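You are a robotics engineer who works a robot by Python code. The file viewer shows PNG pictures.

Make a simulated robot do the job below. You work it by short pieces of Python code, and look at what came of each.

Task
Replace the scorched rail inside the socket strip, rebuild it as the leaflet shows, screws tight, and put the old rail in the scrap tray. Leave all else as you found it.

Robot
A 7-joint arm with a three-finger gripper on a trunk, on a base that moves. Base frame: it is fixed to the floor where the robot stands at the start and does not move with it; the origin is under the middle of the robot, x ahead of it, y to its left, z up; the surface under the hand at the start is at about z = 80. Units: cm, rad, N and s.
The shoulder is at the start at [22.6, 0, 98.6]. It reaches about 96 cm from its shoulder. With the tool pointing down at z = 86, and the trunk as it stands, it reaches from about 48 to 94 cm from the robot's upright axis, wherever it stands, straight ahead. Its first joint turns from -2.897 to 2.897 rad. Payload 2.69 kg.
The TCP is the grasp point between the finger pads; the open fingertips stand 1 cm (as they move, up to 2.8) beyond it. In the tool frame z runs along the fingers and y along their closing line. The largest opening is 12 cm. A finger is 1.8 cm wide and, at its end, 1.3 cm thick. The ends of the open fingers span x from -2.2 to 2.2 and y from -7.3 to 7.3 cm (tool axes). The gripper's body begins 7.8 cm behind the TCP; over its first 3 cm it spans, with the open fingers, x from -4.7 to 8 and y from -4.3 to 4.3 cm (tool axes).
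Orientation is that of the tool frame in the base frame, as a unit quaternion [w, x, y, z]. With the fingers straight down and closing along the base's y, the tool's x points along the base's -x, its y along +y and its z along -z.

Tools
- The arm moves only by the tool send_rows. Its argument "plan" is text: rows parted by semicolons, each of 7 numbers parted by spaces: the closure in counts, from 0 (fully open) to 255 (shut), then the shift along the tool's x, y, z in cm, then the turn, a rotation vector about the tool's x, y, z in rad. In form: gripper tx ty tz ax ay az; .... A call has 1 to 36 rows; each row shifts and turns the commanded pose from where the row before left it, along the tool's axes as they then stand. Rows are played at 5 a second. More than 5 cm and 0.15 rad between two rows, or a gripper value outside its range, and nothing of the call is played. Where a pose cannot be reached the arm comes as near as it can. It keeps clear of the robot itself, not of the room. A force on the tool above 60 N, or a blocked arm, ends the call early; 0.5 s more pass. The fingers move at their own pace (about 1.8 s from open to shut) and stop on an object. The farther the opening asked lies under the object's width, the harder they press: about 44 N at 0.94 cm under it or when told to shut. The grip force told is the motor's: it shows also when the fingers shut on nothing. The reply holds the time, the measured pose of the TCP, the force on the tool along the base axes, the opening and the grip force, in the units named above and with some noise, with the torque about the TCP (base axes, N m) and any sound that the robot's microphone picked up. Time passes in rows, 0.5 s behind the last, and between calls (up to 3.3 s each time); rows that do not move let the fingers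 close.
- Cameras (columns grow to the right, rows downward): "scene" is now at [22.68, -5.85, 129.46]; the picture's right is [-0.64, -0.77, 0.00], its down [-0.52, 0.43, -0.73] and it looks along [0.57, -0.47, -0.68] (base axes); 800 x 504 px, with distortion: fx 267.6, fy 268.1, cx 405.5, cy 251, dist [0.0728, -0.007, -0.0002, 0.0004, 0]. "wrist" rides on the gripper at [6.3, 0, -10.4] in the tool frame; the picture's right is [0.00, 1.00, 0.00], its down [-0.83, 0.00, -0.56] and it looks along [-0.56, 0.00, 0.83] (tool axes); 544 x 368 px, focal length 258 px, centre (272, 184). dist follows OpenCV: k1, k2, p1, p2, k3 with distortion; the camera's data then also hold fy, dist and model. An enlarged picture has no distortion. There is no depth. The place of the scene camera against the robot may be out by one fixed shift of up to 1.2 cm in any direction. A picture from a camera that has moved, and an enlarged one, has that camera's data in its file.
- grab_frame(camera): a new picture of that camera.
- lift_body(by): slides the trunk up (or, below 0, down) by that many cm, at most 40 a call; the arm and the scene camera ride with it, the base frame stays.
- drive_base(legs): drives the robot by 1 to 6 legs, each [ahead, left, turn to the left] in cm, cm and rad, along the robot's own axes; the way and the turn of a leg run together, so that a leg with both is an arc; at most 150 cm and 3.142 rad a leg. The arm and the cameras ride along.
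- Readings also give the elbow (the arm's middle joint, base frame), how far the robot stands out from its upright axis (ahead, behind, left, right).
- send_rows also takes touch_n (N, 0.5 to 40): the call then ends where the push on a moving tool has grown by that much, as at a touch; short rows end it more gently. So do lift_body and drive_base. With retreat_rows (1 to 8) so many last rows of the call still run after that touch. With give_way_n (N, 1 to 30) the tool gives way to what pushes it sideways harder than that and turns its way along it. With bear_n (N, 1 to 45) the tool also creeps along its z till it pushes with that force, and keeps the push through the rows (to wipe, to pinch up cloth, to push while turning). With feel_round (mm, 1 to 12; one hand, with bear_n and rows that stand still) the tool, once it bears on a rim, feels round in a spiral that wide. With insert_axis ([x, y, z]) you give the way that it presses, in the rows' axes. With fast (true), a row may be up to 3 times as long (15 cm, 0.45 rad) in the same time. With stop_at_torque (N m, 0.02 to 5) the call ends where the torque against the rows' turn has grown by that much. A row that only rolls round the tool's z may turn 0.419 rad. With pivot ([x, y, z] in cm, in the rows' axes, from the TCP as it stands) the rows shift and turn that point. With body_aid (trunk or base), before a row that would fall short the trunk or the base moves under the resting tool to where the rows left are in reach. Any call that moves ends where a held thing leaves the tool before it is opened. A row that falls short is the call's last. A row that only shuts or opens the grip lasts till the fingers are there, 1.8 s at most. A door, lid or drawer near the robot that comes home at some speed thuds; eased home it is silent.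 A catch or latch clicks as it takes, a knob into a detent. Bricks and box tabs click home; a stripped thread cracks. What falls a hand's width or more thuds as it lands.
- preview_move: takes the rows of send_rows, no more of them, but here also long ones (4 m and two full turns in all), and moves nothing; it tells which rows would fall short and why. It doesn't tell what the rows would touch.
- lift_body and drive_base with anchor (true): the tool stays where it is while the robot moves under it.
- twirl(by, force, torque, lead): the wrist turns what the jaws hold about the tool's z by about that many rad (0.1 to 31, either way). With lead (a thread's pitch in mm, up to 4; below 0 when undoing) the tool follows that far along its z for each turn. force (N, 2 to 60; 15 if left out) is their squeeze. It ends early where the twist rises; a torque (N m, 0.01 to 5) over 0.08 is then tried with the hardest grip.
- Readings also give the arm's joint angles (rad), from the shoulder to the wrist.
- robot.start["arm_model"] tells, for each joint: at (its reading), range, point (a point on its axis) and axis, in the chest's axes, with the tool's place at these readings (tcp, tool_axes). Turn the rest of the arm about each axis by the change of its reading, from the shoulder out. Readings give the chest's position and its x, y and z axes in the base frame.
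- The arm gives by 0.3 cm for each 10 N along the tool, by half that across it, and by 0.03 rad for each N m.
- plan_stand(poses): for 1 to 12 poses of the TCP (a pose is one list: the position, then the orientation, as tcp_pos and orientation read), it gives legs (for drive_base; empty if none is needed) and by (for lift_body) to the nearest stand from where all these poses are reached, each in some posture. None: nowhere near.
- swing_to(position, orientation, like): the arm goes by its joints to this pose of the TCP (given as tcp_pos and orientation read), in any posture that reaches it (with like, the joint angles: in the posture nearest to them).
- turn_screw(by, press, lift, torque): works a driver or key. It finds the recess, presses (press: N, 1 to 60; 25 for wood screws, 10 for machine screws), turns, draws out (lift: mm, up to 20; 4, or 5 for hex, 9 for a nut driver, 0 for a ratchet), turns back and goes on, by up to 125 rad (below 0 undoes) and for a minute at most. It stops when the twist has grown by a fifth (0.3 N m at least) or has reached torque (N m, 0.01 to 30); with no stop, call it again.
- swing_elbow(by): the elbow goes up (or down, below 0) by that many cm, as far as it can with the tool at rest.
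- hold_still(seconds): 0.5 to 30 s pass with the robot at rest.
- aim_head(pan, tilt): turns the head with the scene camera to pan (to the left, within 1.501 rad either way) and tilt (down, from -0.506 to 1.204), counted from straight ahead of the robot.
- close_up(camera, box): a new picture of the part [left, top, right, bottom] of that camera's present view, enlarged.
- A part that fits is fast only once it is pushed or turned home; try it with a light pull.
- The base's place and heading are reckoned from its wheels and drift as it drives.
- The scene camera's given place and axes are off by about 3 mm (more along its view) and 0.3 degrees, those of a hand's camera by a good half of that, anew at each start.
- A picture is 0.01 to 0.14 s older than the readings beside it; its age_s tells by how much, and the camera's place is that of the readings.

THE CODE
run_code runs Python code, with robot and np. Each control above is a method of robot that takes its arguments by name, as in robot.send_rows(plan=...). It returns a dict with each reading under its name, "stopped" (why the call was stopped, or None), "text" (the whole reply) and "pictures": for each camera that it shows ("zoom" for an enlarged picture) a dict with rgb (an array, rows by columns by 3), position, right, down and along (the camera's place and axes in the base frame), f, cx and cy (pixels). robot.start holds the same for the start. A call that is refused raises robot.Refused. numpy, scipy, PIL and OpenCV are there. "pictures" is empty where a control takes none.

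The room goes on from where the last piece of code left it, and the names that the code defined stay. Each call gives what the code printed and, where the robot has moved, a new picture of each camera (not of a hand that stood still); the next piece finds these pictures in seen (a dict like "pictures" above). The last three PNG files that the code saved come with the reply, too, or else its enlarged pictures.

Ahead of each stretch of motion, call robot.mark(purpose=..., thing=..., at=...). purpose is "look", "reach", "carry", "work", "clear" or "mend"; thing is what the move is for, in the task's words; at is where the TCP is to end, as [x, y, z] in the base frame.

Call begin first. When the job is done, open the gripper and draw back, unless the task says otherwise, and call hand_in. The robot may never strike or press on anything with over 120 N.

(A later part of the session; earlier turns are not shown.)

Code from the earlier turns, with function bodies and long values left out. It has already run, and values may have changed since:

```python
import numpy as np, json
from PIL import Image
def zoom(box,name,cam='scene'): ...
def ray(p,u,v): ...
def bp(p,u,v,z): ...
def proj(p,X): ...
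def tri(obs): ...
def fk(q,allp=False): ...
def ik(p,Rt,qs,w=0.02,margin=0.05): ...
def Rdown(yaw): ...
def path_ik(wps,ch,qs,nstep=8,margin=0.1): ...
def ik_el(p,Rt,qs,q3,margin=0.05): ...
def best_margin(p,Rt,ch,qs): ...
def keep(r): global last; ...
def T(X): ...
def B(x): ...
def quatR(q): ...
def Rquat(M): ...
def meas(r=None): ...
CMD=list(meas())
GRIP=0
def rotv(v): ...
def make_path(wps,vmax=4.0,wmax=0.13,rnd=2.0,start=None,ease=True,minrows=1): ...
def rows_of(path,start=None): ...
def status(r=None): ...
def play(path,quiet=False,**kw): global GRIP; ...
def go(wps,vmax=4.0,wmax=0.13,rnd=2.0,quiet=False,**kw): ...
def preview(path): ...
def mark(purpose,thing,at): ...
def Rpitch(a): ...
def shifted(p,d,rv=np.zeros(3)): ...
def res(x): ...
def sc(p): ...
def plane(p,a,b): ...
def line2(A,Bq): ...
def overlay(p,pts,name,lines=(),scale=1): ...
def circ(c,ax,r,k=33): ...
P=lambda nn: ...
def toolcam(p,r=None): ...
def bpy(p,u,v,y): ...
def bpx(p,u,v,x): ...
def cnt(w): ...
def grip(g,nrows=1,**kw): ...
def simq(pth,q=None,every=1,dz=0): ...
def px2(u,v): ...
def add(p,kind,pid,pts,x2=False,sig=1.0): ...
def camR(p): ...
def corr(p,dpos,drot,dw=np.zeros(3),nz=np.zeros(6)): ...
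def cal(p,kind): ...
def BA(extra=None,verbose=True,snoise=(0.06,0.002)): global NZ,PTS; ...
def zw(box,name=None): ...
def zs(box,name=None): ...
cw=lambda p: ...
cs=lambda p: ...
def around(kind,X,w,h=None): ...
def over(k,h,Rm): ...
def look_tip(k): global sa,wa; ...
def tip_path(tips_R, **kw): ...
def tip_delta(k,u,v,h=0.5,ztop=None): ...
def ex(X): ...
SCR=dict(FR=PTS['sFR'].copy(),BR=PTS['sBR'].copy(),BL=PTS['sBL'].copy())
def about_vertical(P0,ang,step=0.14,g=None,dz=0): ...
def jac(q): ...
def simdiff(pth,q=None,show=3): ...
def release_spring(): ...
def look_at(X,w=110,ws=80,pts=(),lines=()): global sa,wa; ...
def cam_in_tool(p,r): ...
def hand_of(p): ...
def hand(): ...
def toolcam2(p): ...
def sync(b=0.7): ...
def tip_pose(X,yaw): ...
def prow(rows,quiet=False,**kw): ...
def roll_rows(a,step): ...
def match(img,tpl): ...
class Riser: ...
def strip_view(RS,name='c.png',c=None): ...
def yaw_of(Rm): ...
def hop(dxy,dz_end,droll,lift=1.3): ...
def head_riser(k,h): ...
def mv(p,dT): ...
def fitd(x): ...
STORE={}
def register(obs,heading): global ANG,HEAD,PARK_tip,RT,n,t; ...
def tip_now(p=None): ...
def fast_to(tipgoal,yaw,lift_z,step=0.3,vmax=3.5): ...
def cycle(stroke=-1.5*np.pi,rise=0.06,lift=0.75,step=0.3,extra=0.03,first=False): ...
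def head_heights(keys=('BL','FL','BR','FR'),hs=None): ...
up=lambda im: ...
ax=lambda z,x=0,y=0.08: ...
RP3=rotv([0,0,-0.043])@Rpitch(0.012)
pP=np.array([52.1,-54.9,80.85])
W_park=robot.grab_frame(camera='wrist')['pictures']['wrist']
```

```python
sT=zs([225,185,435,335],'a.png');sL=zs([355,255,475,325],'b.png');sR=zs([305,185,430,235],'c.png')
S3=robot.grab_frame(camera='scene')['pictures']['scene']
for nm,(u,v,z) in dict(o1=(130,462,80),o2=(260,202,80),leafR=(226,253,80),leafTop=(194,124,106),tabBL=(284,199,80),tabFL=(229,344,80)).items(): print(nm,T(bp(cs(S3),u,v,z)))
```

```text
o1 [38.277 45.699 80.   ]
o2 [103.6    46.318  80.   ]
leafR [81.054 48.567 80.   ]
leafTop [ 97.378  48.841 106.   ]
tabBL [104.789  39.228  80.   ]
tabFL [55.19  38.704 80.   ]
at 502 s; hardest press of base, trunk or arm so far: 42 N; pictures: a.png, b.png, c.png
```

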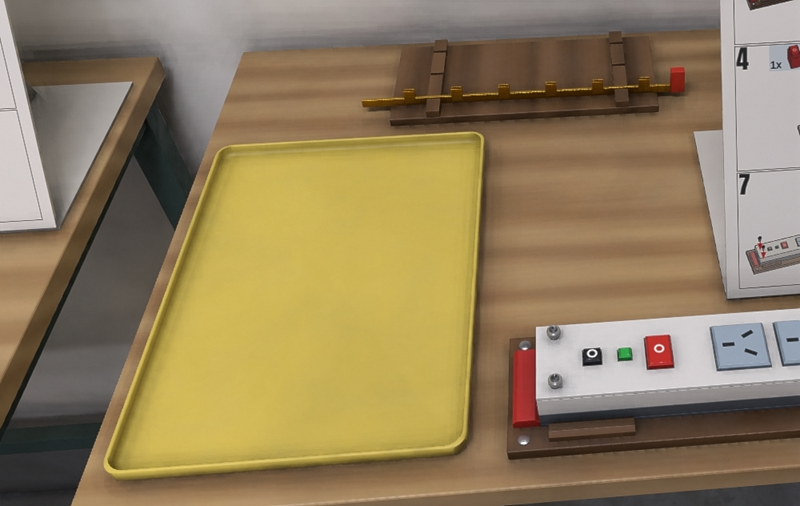

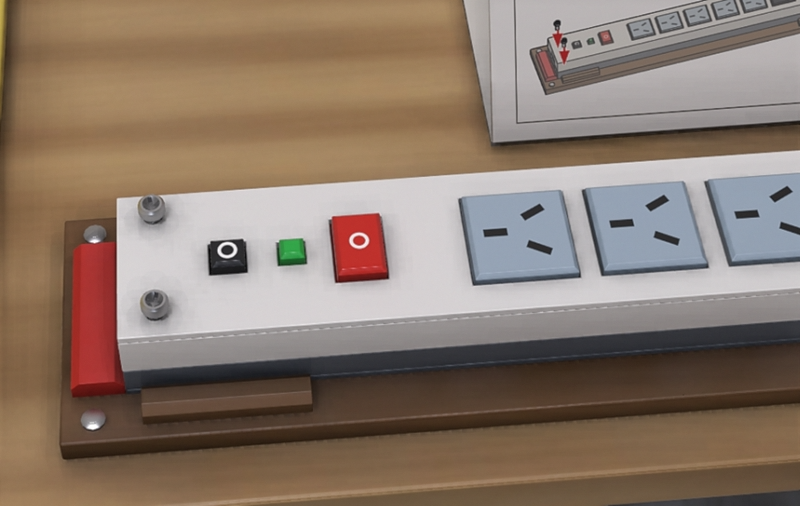

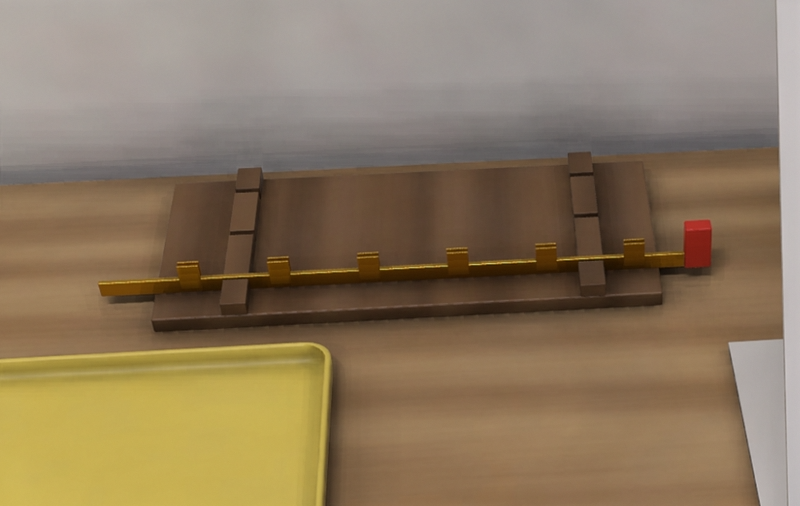

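```python
def bpn(p,u,v,nn):
    o,dd=ray(p,u,v);o,dd=T(o),T(dd);return o+dd*(nn-o[0])/dd[0]
def bpt(p,u,v,tt):
    o,dd=ray(p,u,v);o,dd=T(o),T(dd);return o+dd*(tt-o[1])/dd[1]
def bz(p,u,v,z): return T(bp(p,u,v,z))
c=cs(sL)
fl=bz(c,118,339,84.24);print('lid FL',fl,'BL',bz(c,117,198,84.24),'front edge R',bz(c,780,290,84.24),'back R',bz(c,780,152,84.24))
print('skirt bottom',bpn(c,121,371,fl[0]),'base bottom',bpn(c,500,364,fl[0]+0.05))
for nm,(u,v) in dict(m1FL=(474,284),m1FR=(580,277),m1BL=(459,198),m1BR=(562,190),m2FL=(600,275),m2FR=(708,266),m3FL=(725,265)).items():print(nm,bz(c,u,v,84.3))
c=cs(sT)
for nm,(u,v,z) in dict(FL=(106,470,81.2),FR=(466,445,81.2),BR=(483,134,81.2),BL=(217,148,81.2),Lmid=(165,300,81.2),Rmid=(474,300,81.2),Fout=(300,468,80)).items():print('tray',nm,bz(c,u,v,z))
print('rim top front',bpn(c,300,460,bz(c,300,468,80)[0]))
```

```text
lid FL [59.105 10.14  84.24 ] BL [64.691 10.157 84.24 ] front edge R [ 59.099 -11.096  84.24 ] back R [ 64.691 -12.574  84.24 ]
skirt bottom [59.105 10.204 82.4  ] base bottom [59.155 -2.217 81.023]
m1FL [60.15  -1.305 84.3  ]
m1FR [60.12  -4.759 84.3  ]
m1BL [63.641 -1.292 84.3  ]
m1BR [63.673 -4.799 84.3  ]
m2FL [60.141 -5.419 84.3  ]
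m2FR [60.183 -8.985 84.3  ]
m3FL [60.174 -9.545 84.3  ]
tray FL [58.222 36.93  81.2  ]
tray FR [58.03  14.846 81.2  ]
tray BR [88.369 14.917 81.2  ]
tray BL [88.495 37.333 81.2  ]
tray Lmid [71.812 37.082 81.2  ]
tray Rmid [69.865 14.868 81.2  ]
tray Fout [58.019 25.452 80.   ]
rim top front [58.019 25.195 80.957]
at 502 s; hardest press of base, trunk or arm so far: 42 N; pictures: none, as the robot has not moved
```

```python
STORE['park']=hand_of(W_park)[0];PARK_R=RP3.copy()
sync()
LID=np.array([61.92,-10.9,84.24])
gl=cnt(7.2)
pre=LID+[0,0,4.3]
wps=[(CMD[0]+[0,0.05,5.2],rotv([0,0,-0.045])@Rpitch(0.08),cnt(5.2)),((54,-49,92),rotv([0,0,-0.25])@Rpitch(0.7),cnt(5.6)),((59,-29,93),Rdown(2.15),gl),(pre+[0,-1.5,1.5],Rdown(1.6),gl),(pre,Rdown(np.pi/2),gl)]
pth=make_path(wps,rnd=3,wmax=0.135)
qq=simdiff(pth,show=5)
mark('reach','lid',LID+[0,0,0.6])
play(pth);sync();print(CMD[0])
wa=zw([120,60,424,265]);sa=zs(around('s',LID,130))
L=[[(59.11,tt_,84.24) for tt_ in(-20,0)],[(64.7,tt_,84.24) for tt_ in(-20,0)]]
overlay(cw(wa),[LID],'a.png',L,2);overlay(cs(sa),[LID],'b.png',L,1)
```

```text
0 [ 52.2 -54.8  82.7] [ 1.3   1.63  2.3   1.09  2.43  1.87 -2.22] [ 39. -25. 103.]
5 [ 53.7 -49.9  91.1] [ 0.85  1.94  1.91  1.6   2.09  1.64 -2.01] [ 50. -14. 115.]
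10 [ 56.5 -39.1  92.5] [ 0.36  1.96  1.59  1.81  1.64  1.43 -1.35] [ 57.   0. 116.]
15 [ 59.5 -26.   92.5] [ 0.07  1.85  1.45  1.77  1.28  1.63 -0.56] [ 59.  10. 113.]
20 [ 61.9 -10.9  88.5] [-0.36  1.72  1.41  2.05  1.36  1.65  0.07] [ 56.  25. 109.]
t=506.8 tcp [ 61.71 -11.15  88.84] cmd [ 61.92 -10.9   88.54] rot err [-0.002 -0.003  0.002] F [ 1.1 -0.6 -0.5] M [ 0.   -0.01  0.  ] w 7.06 gf 0.1 stop None
   q [-0.349, 1.707, 1.386, 2.053, 1.368, 1.667, 0.054] elbow [ 56.  25. 108.] trunk [-60.4, 0.9]
   >> joints allow a turn about the tool's z of: [2.967, -3.142] | hardest press of base, trunk or arm so far: 42 N
[ 61.635 -11.264  88.73 ]
at 507 s; hardest press of base, trunk or arm so far: 42 N; pictures: scene, wrist, a.png, b.png
```

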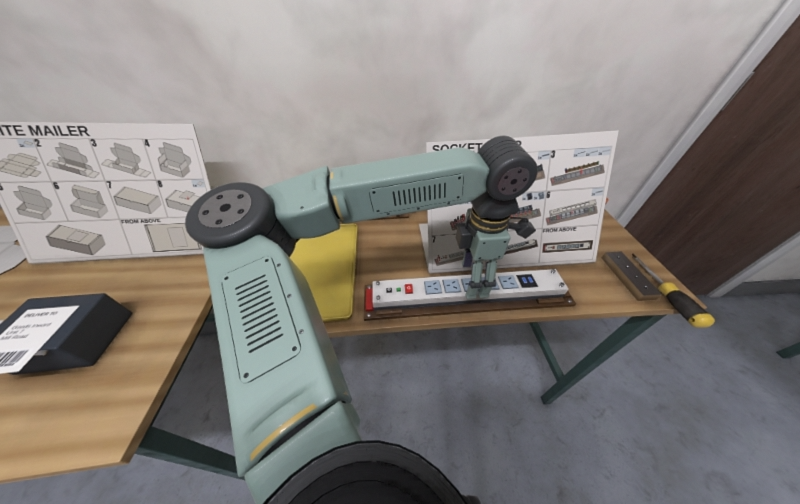

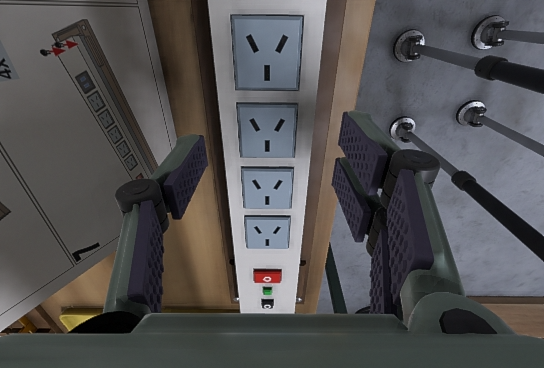

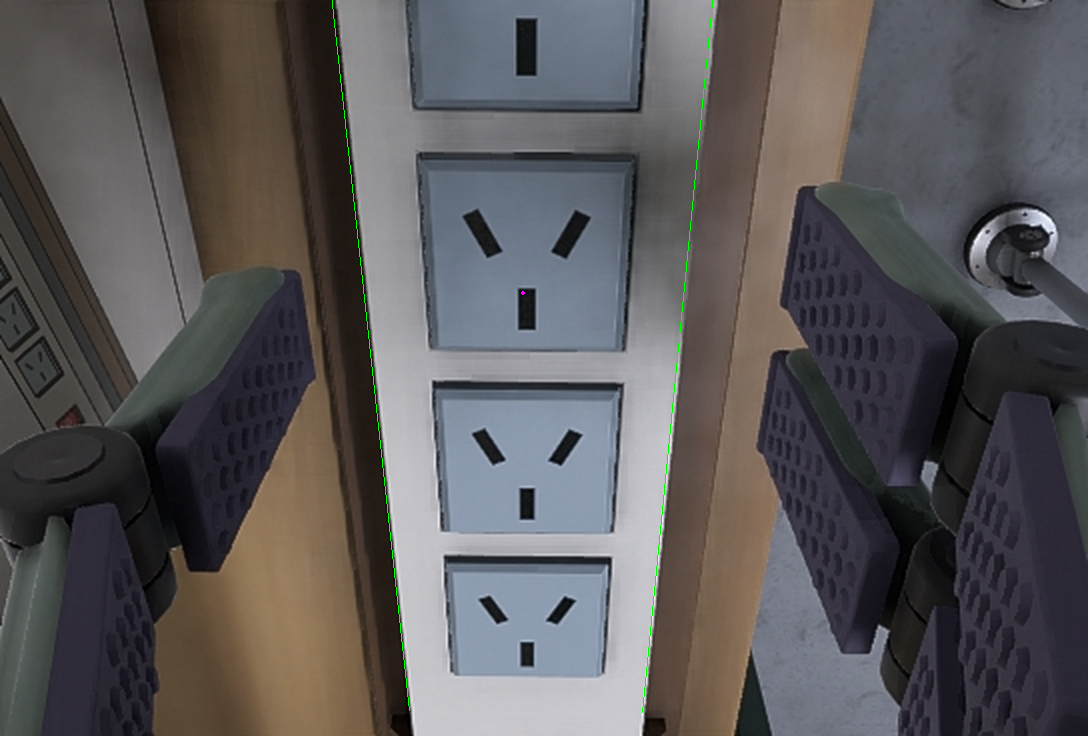

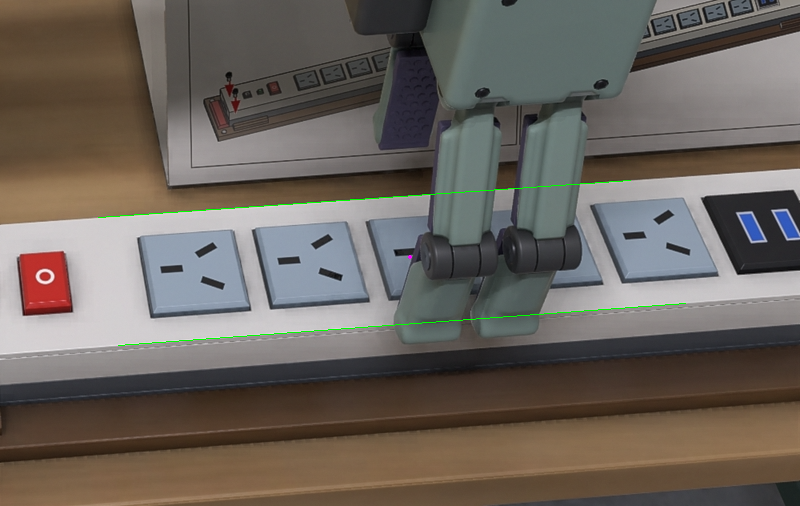

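```python
wt=toolcam2(wa);tp,Rm=hand_of(wa)
for u,v,y in ((798,190,3.61),(782,302,3.61),(772,355,3.61),(757,448,3.61),(300,273,-3.45),(315,378,-3.45)):print(bpy(wt,*px2(u,v),y))
c=cw(wa)
E=[bz(c,*px2(u,v),84.24) for u,v in((337,5),(412,725),(715,5),(643,725))];print(np.array(E))
for nm,(u,v) in dict(m4L=(528,110),m3R=(527,153),m3L=(528,351),m2R=(528,383),m2L=(528,532),m1R=(528,558),m1L=(528,676)).items():print(nm,bz(c,*px2(u,v),84.24))
```

```text
[2.241 3.61  2.183]
[0.594 3.61  2.089]
[-0.334  3.61   2.172]
[-2.068  3.61   2.185]
[ 1.01  -3.45   2.136]
[-0.703 -3.45   2.071]
[[ 64.637 -15.477  84.24 ]
 [ 64.682   0.508  84.24 ]
 [ 59.07  -15.523  84.24 ]
 [ 59.059   0.441  84.24 ]]
m4L [ 61.826 -14.005  84.24 ]
m3R [ 61.843 -13.338  84.24 ]
m3L [61.835 -9.767 84.24 ]
m2R [61.836 -9.098 84.24 ]
m2L [61.844 -5.549 84.24 ]
m1R [61.845 -4.844 84.24 ]
m1L [61.853 -1.246 84.24 ]
at 507 s; hardest press of base, trunk or arm so far: 42 N; pictures: none, as the robot has not moved
```

```python
Rl=Rdown(np.pi/2)
pg=np.array([61.94,-10.9,85.28])
go([(pg+[0,0,1.8],Rl,gl),(pg,Rl,cnt(6.5))],vmax=1.4,rnd=0.5,quiet=True)
print(hand()[0])
grip(cnt(5.0),3)
W_lid0=robot.grab_frame(camera='wrist')['pictures']['wrist'];LID_GRASP=hand_of(W_lid0);print(LID_GRASP[0])
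sa=zs(around('s',LID,130),'b.png')
```

```text
[ 62.053 -10.539  85.202]
t=509.1 tcp [ 62.15 -10.68  85.46] cmd [ 61.94 -10.9   85.28] rot err [ 0.001  0.002 -0.   ] F [-0.1 -0.8  0.4] M [-0.02  0.04 -0.01] w 5.61 gf 25.9 stop None
   q [-0.361, 1.667, 1.456, 2.066, 1.429, 1.628, 0.07] elbow [ 56.  25. 106.] trunk [-60.4, 0.9]
   >> mean force: [-0.36, 0.16, -0.14] | joints allow a turn about the tool's z of: [2.793, -3.142] | hardest press of base, trunk or arm so far: 42 N
[ 62.042 -10.54   85.212]
at 509 s; hardest press of base, trunk or arm so far: 42 N; pictures: scene, wrist, b.png
```

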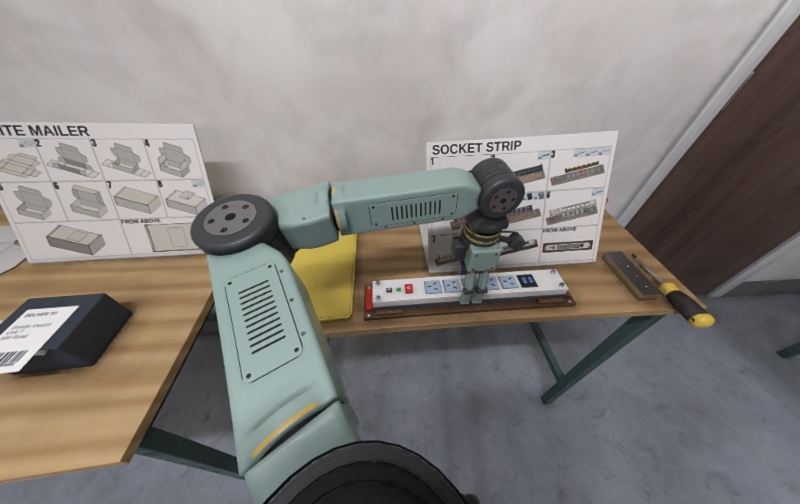

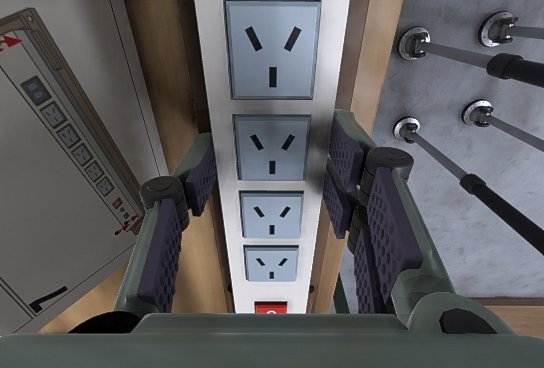

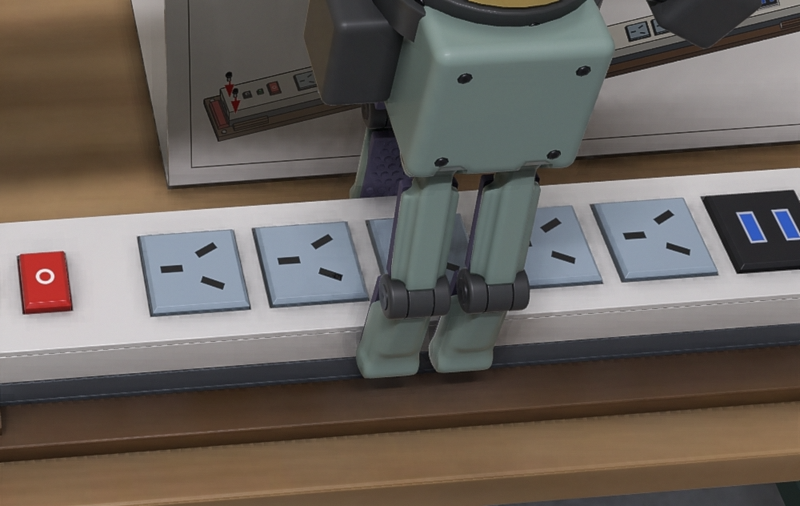

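```python
LID_CMD=(CMD[0].copy(),CMD[1].copy())
mark('carry','lid',[81,22.5,84.2])
go([(CMD[0]+[0,0,1.3],None)],vmax=0.15,rnd=0,touch_n=4.5)
sA=zs([355,255,455,325],'a.png');sB=zs([505,245,605,315],'b.png')
```

```text
t=511.3 tcp [ 62.22 -10.56  86.56] cmd [ 61.94 -10.9   86.58] rot err [ 0.011  0.002 -0.   ] F [-0.8 -0.5 -3.9] M [ 0.29  0.05 -0.01] w 5.61 gf 26.1 stop None
   q [-0.356, 1.686, 1.436, 2.056, 1.405, 1.648, 0.073] elbow [ 56.  25. 107.] trunk [-60.4, 0.9]
   >> joints allow a turn about the tool's z of: [2.793, -3.142] | hardest press of base, trunk or arm so far: 42 N
at 511 s; hardest press of base, trunk or arm so far: 42 N; pictures: scene, wrist, a.png, b.png
```

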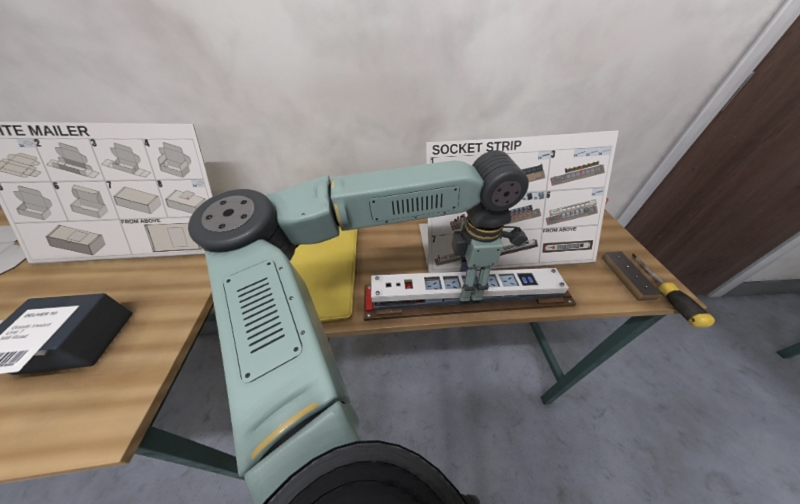

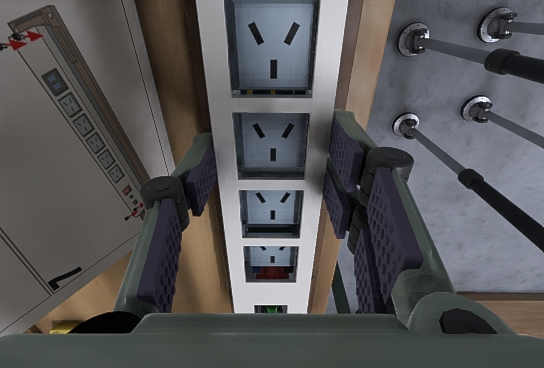

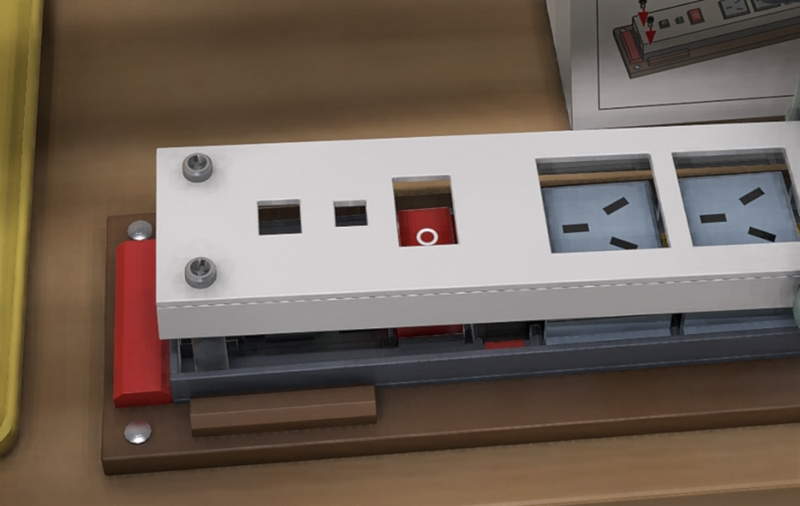

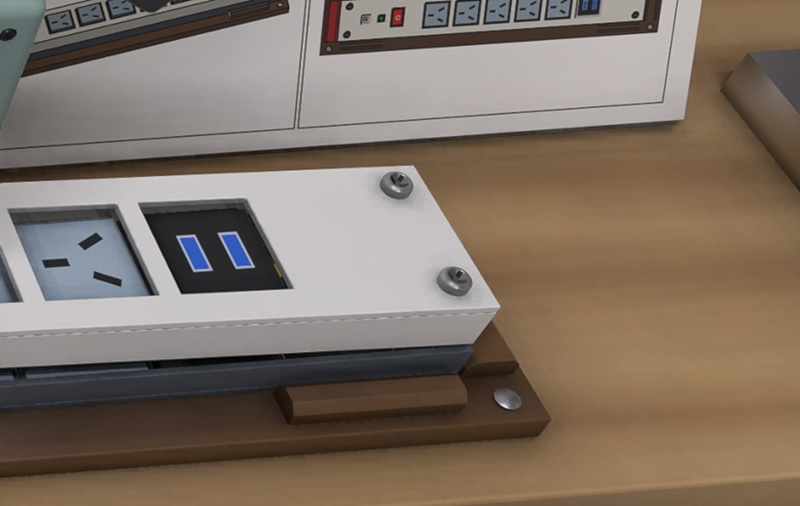

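```python
sB=zs([520,260,585,312]);c=cs(sB)
L=[[(59.2,-20,81.02),(59.2,-31.8,81.02)],[(59.2,-20,82.4),(59.2,-31.8,82.4)],[(59.2,-20,84.24),(59.2,-31.8,84.24)]]
overlay(c,[PTS['rivFR']],'b.png',L,1)
for nm,p,u,v,nn in(('lid R',cs(zs([505,245,605,315])),500,307,59.2),('lid L',cs(sA),157,303,59.11)):print(nm,bpn(p,u,v,nn))
Image.fromarray(sB['rgb']).save('a.png')
```

```text
lid R [ 59.2   -31.788  84.527]
lid L [59.11  10.172 86.308]
at 511 s; hardest press of base, trunk or arm so far: 42 N; pictures: b.png, a.png
```

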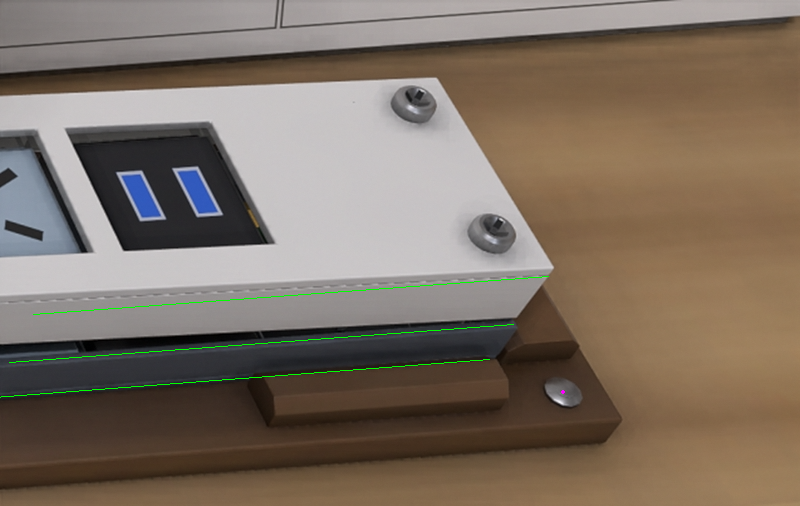

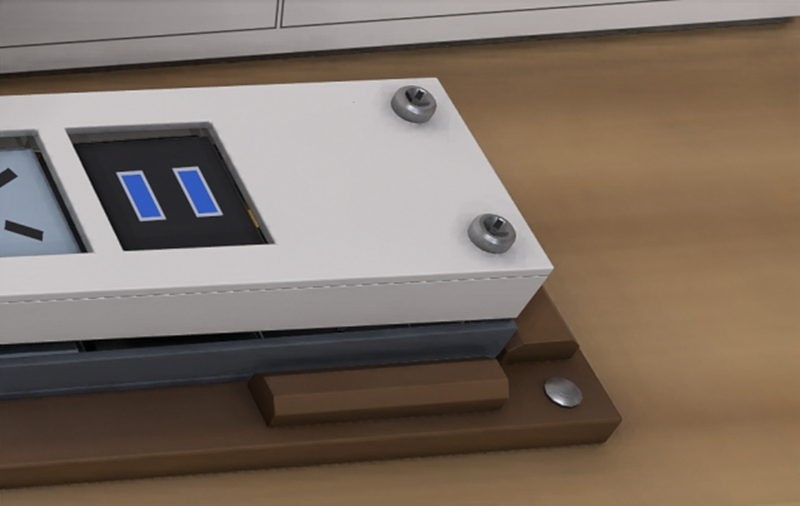

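```python
Rt=rotv([-0.031,0,0])@LID_CMD[1]
mark('mend','lid',LID_CMD[0])
go([(LID_CMD[0]+[0,0,0.35],Rt),(LID_CMD[0]+[0,0,0.0],Rt)],vmax=0.15,wmax=0.008,rnd=0)
sA=zs([355,255,455,325],'a.png');sB=zs([505,245,605,315],'b.png')
```

```text
t=513.5 tcp [ 62.15 -10.62  85.36] cmd [ 61.94 -10.9   85.28] rot err [ 0.005  0.005 -0.   ] F [-1.3 -0.3  1.2] M [-0.03 -0.04  0.  ] w 5.61 gf 26.2 stop None
   q [-0.38, 1.655, 1.447, 2.073, 1.429, 1.611, 0.08] elbow [ 56.  26. 106.] trunk [-60.4, 0.9]
   >> joints allow a turn about the tool's z of: [2.793, -3.142] | hardest press of base, trunk or arm so far: 42 N
at 514 s; hardest press of base, trunk or arm so far: 42 N; pictures: scene, wrist, a.png, b.png
```

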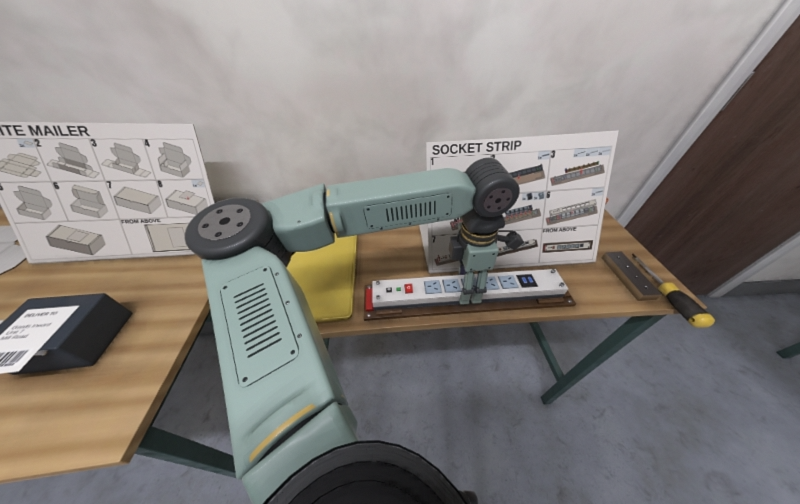

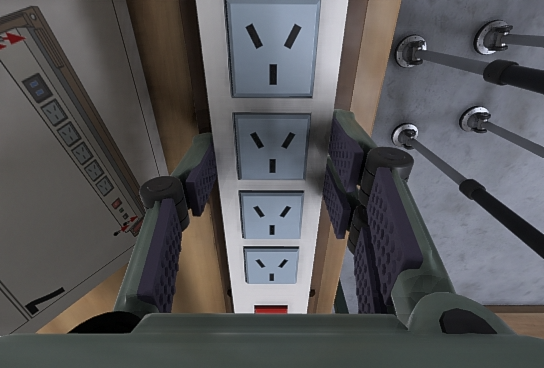

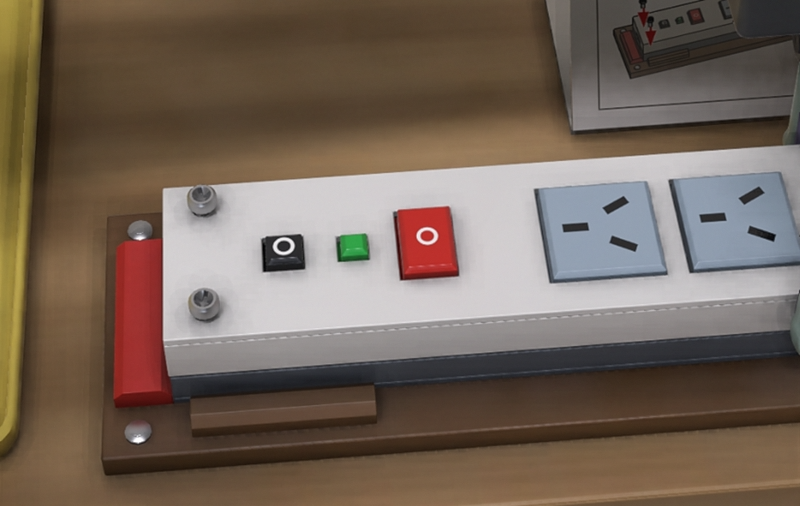

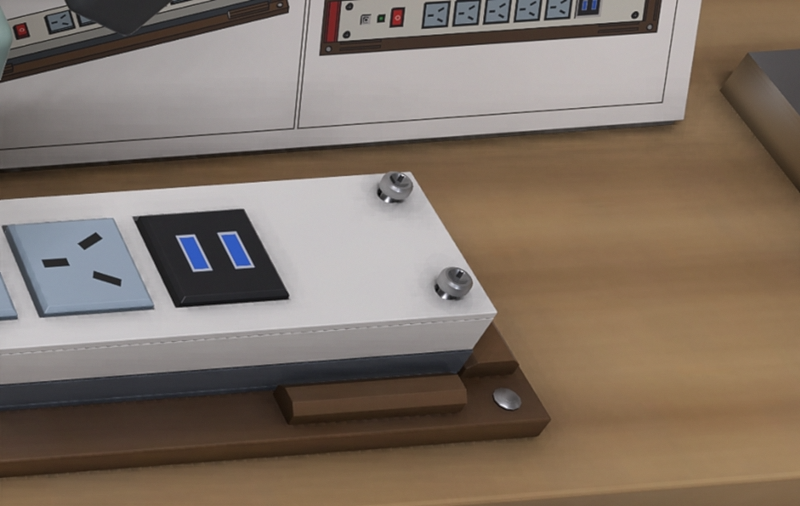

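```python
SCR['BR']=SCR['BR']+[0.09,0,0];SCR['FR']=SCR['FR']+[0.09,0,0]
def settle(pth,k=1): return pth+[pth[-1]]*k
PIV=np.array([-0.65,0.08,0.0])
Rb=Rdown(1.45)
preB=np.r_[SCR['BR'][:2],88.7]-Rb@PIV
CMD[0]=CMD[0]+[0.1,0.3,0]   # the hand stands this far from my reckoned aim
mark('mend','screw',preB)
grip(cnt(6.5),1,quiet=True)
play(settle(make_path([(CMD[0]+[0,0,3.6],Rdown(np.pi/2),cnt(6.5)),(preB+[0,2,0.6],Rb,cnt(2.0)),(preB,Rb,cnt(2.0))],vmax=3.5,rnd=1.5)))
def look_screw(k,ztop=85.03):
    global wa,sa
    wa=zw([222,95,322,163]);sa=zs(around('s',SCR[k]+[0,0,1],70),'b.png')
    tp,Rm=hand_of(wa);X=tp+Rm@PIV;X[2]=ztop
    overlay(cw(wa),[X],'a.png',[circ(X,[0,0,1],0.36)],2);print('hand',tp)
look_screw('BR')
```

```text
t=516.3 tcp [ 63.98 -31.51  88.62] cmd [ 63.85 -31.36  88.7 ] rot err [0.008 0.001 0.   ] F [ 0.7 -0.4 -0.5] M [-0.01 -0.03 -0.02] w 2.03 gf 0.1 stop None
   q [0.234, 1.742, 1.506, 1.513, 1.403, 1.653, 0.145] elbow [ 60.   4. 109.] trunk [-60.4, 0.9]
   >> joints allow a turn about the tool's z of: [2.793, -3.316] | hardest press of base, trunk or arm so far: 42 N
hand [ 63.647 -31.537  88.413]
at 516 s; hardest press of base, trunk or arm so far: 42 N; pictures: scene, wrist, b.png, a.png
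```

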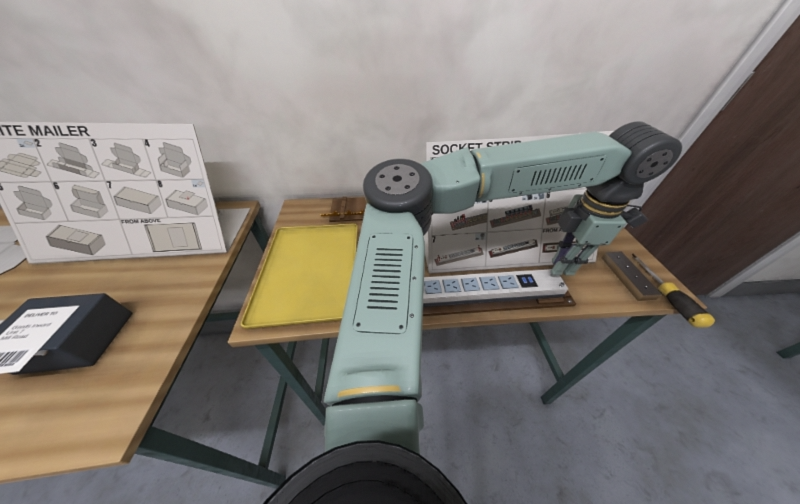

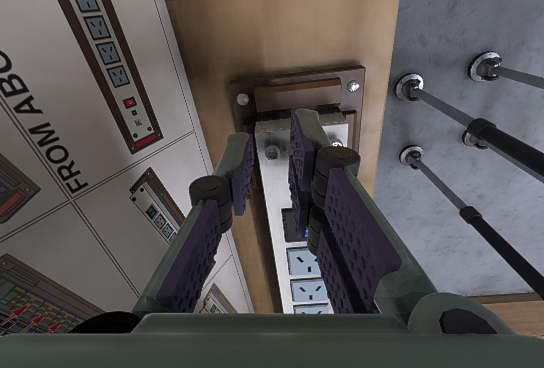

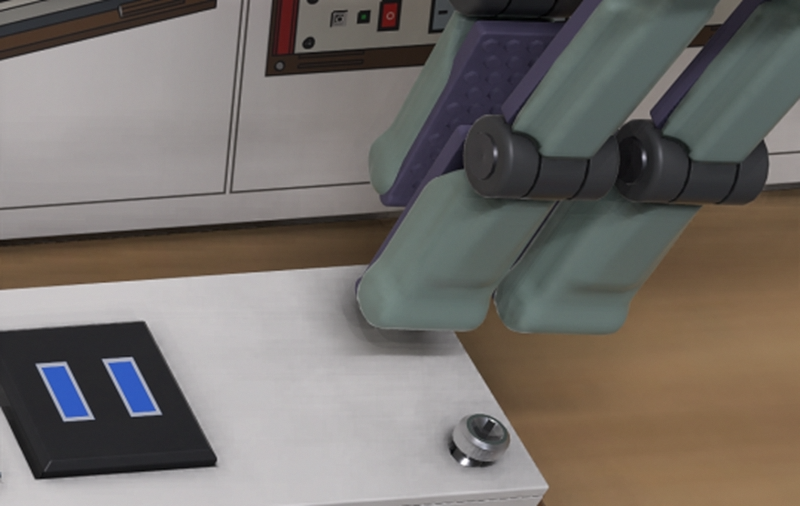

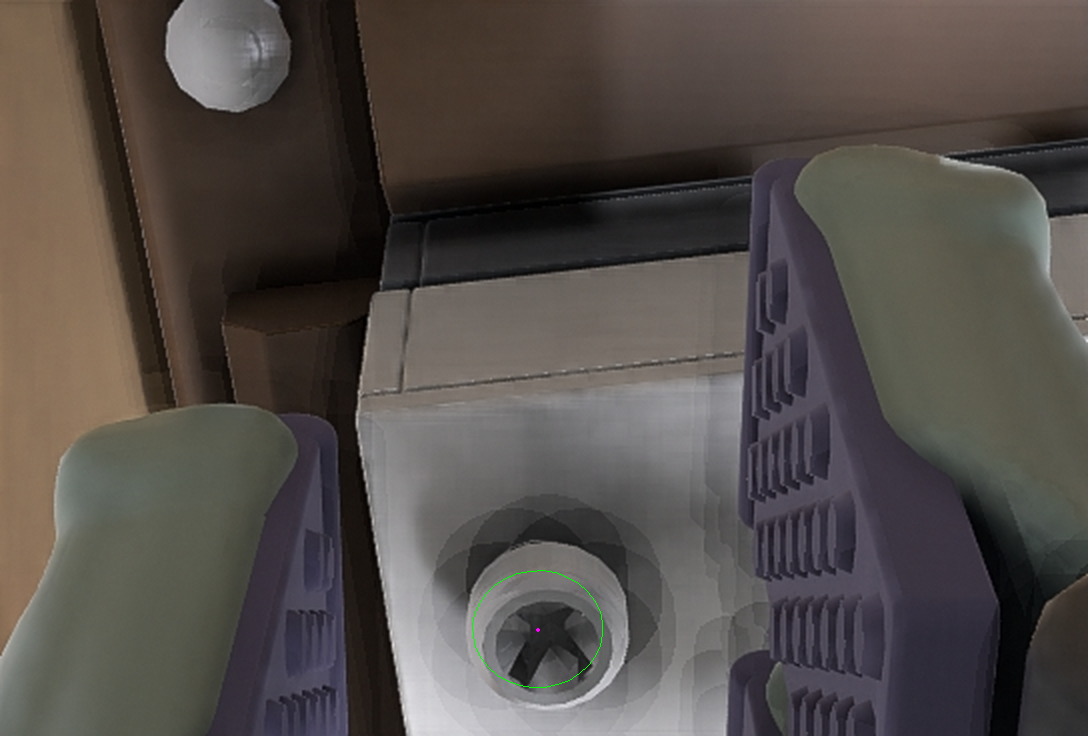

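```python
def pinch_delta(u,v,ztop=85.03,ztcp=87.2):
    tp,Rm=hand_of(wa);X=bz(cw(wa),*px2(u,v),ztop);loc=Rm.T@(X-tp);print('in tool',loc)
    zr=0.5*(tp[2]+meas()[0][2])
    Rv=Rdown(yaw_of(Rm));dR=Rv@Rm.T
    tgt=np.r_[X[:2],0]-Rv@PIV*[1,1,0];d=tgt-tp;d[2]=ztcp-zr
    return d,dR
d_,dR=pinch_delta(547,645)
go([(CMD[0]+d_*[1,1,0.4],dR@CMD[1]),(CMD[0]+d_,None,cnt(1.6))],vmax=0.5,rnd=0.3,quiet=True,touch_n=5)
grip(cnt(0.63),3)
F0=T(last['wrist_force'])
wa=zw([222,110,322,178],'a.png')
```

```text
in tool [-0.715  0.124  3.389]
t=518.8 tcp [ 63.92 -31.36  87.25] cmd [ 63.81 -31.26  87.38] rot err [ 0.006 -0.002 -0.003] F [-1.   0.2  0.4] M [ 0.01  0.02 -0.01] w 0.88 gf 28.3 stop None
   q [0.222, 1.724, 1.518, 1.534, 1.419, 1.627, 0.14] elbow [ 60.   5. 108.] trunk [-60.4, 0.9]
   >> mean force: [-0.15, 0.08, 0.23] | joints allow a turn about the tool's z of: [2.793, -3.316] | hardest press of base, trunk or arm so far: 42 N
at 519 s; hardest press of base, trunk or arm so far: 42 N; pictures: scene, wrist, a.png
```

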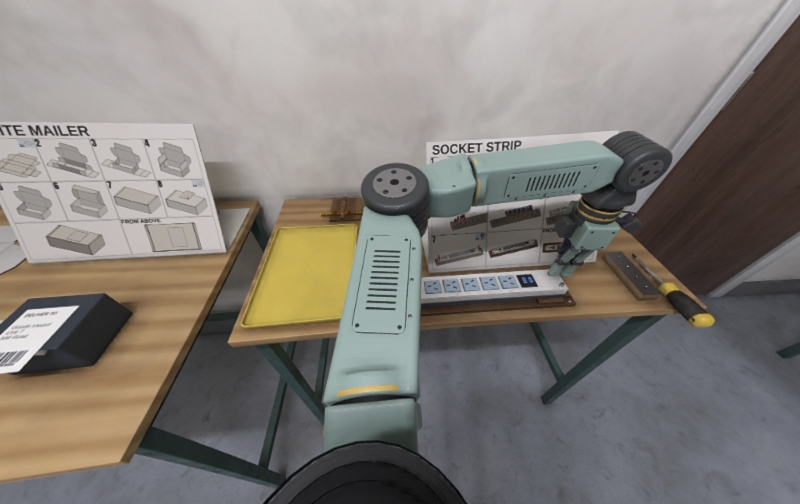

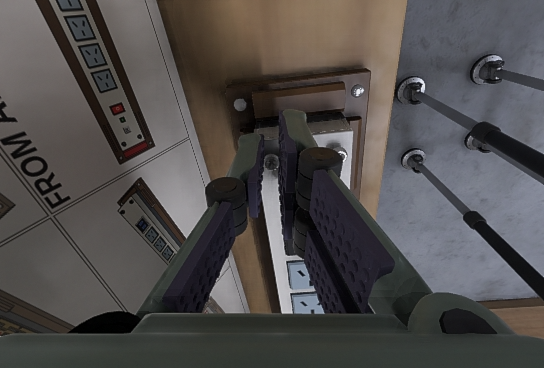

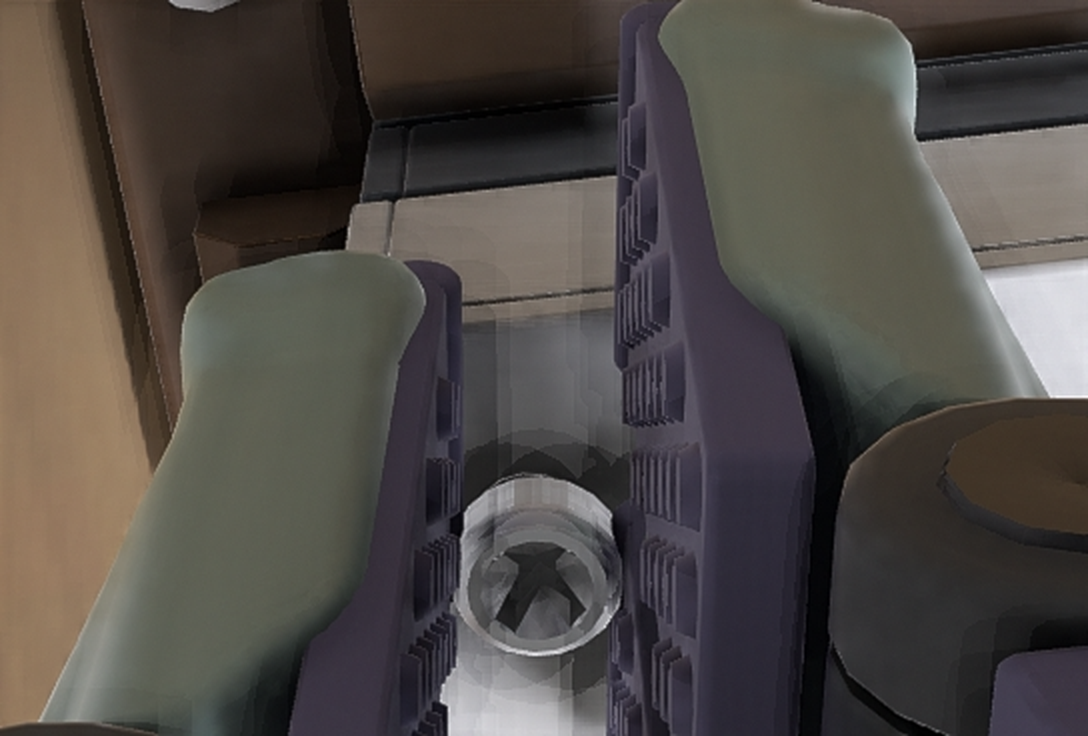

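```python
g=GRIP;p0=CMD[0].copy()
play([(p0+[0,0,h],CMD[1].copy(),g) for h in (0.06,0.12,0.18,0.22,0.22,0.22,0.22)])
wa=zw([222,110,322,178],'a.png');sa=zs([520,255,590,305],'b.png')
```

```text
t=520.3 tcp [ 64.   -31.45  87.3 ] cmd [ 63.81 -31.26  87.6 ] rot err [ 0.006 -0.002 -0.003] F [-0.2 -0.4 -0.1] M [ 0.01  0.03 -0.01] w 0.88 gf 28.6 stop None
   q [0.222, 1.703, 1.499, 1.538, 1.442, 1.644, 0.136] elbow [ 60.   5. 108.] trunk [-60.4, 0.9]
   >> mean force: [0.04, 0.01, -0.18] | joints allow a turn about the tool's z of: [2.793, -3.316] | hardest press of base, trunk or arm so far: 42 N
at 520 s; hardest press of base, trunk or arm so far: 42 N; pictures: scene, wrist, a.png, b.png
```

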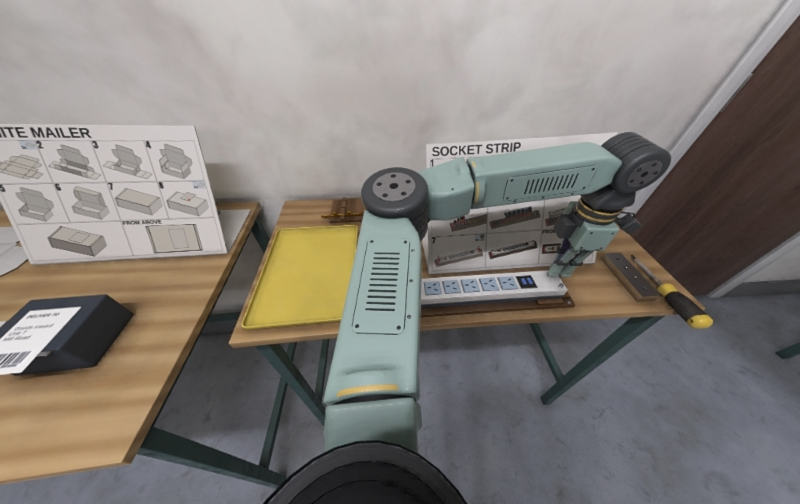

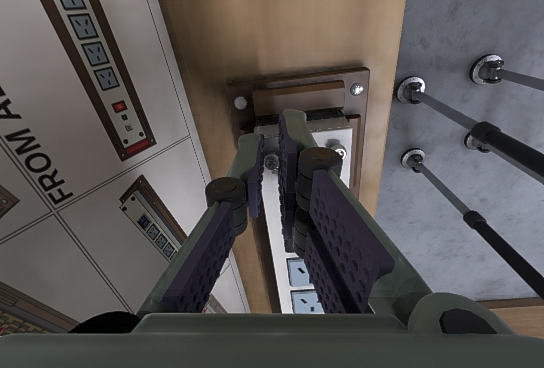

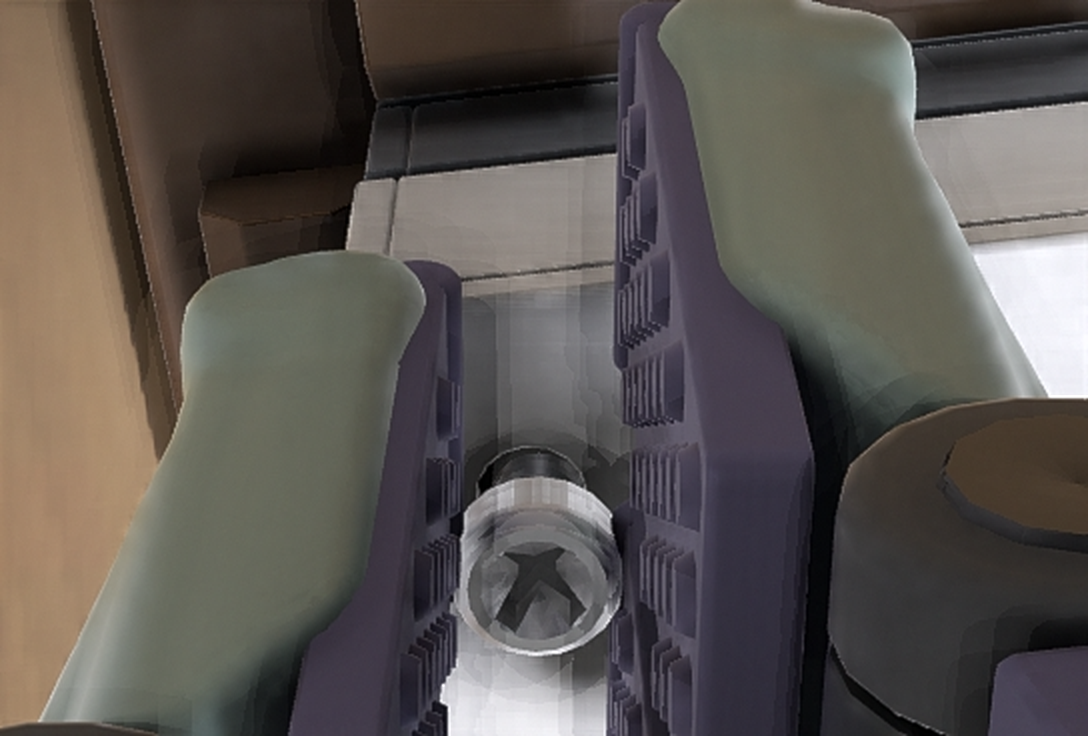

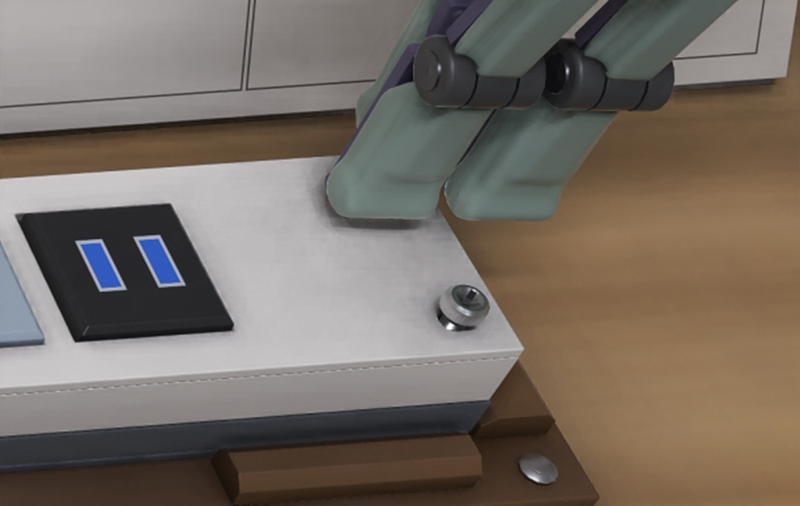

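```python
import inspect
mark('clear','back-right screw',CMD[0]+[0,0,-0.22])
p0=CMD[0].copy()
go([(p0+[0,0,-0.22],None,None)],vmax=0.3,quiet=True)
grip(cnt(2.0),1)
d=SCR['FR']-SCR['BR'];d[2]=0
tgt=CMD[0]+d;tgt[2]=88.8
mark('reach','front-right screw',tgt)
play(settle(make_path([(np.r_[CMD[0][:2],88.8],None,None),(tgt,None,None)],vmax=1.5,rnd=0.5)))
look_screw('FR')
```

```text
t=521.6 tcp [ 63.9  -31.39  87.36] cmd [ 63.81 -31.26  87.38] rot err [ 0.007 -0.001 -0.003] F [-0.5  0.6 -0.5] M [ 0.04 -0.01  0.04] w 1.95 gf 0.1 stop None
   q [0.222, 1.7, 1.503, 1.538, 1.443, 1.642, 0.136] elbow [ 60.   4. 108.] trunk [-60.4, 0.9]
   >> mean force: [0.11, 0.01, 0.2] | joints allow a turn about the tool's z of: [2.793, -3.316] | hardest press of base, trunk or arm so far: 42 N
t=523.1 tcp [ 60.11 -31.2   88.68] cmd [ 60.01 -31.24  88.8 ] rot err [ 0.006 -0.002 -0.003] F [-0.   0.1 -0.1] M [-0.04 -0.03  0.02] w 1.95 gf 0.0 stop None
   q [0.215, 1.724, 1.477, 1.642, 1.412, 1.651, 0.035] elbow [ 60.   5. 109.] trunk [-60.4, 0.9]
   >> joints allow a turn about the tool's z of: [2.967, -3.142] | hardest press of base, trunk or arm so far: 42 N
hand [ 60.027 -31.14   88.704]
at 523 s; hardest press of base, trunk or arm so far: 42 N; pictures: scene, wrist, b.png, a.png
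```

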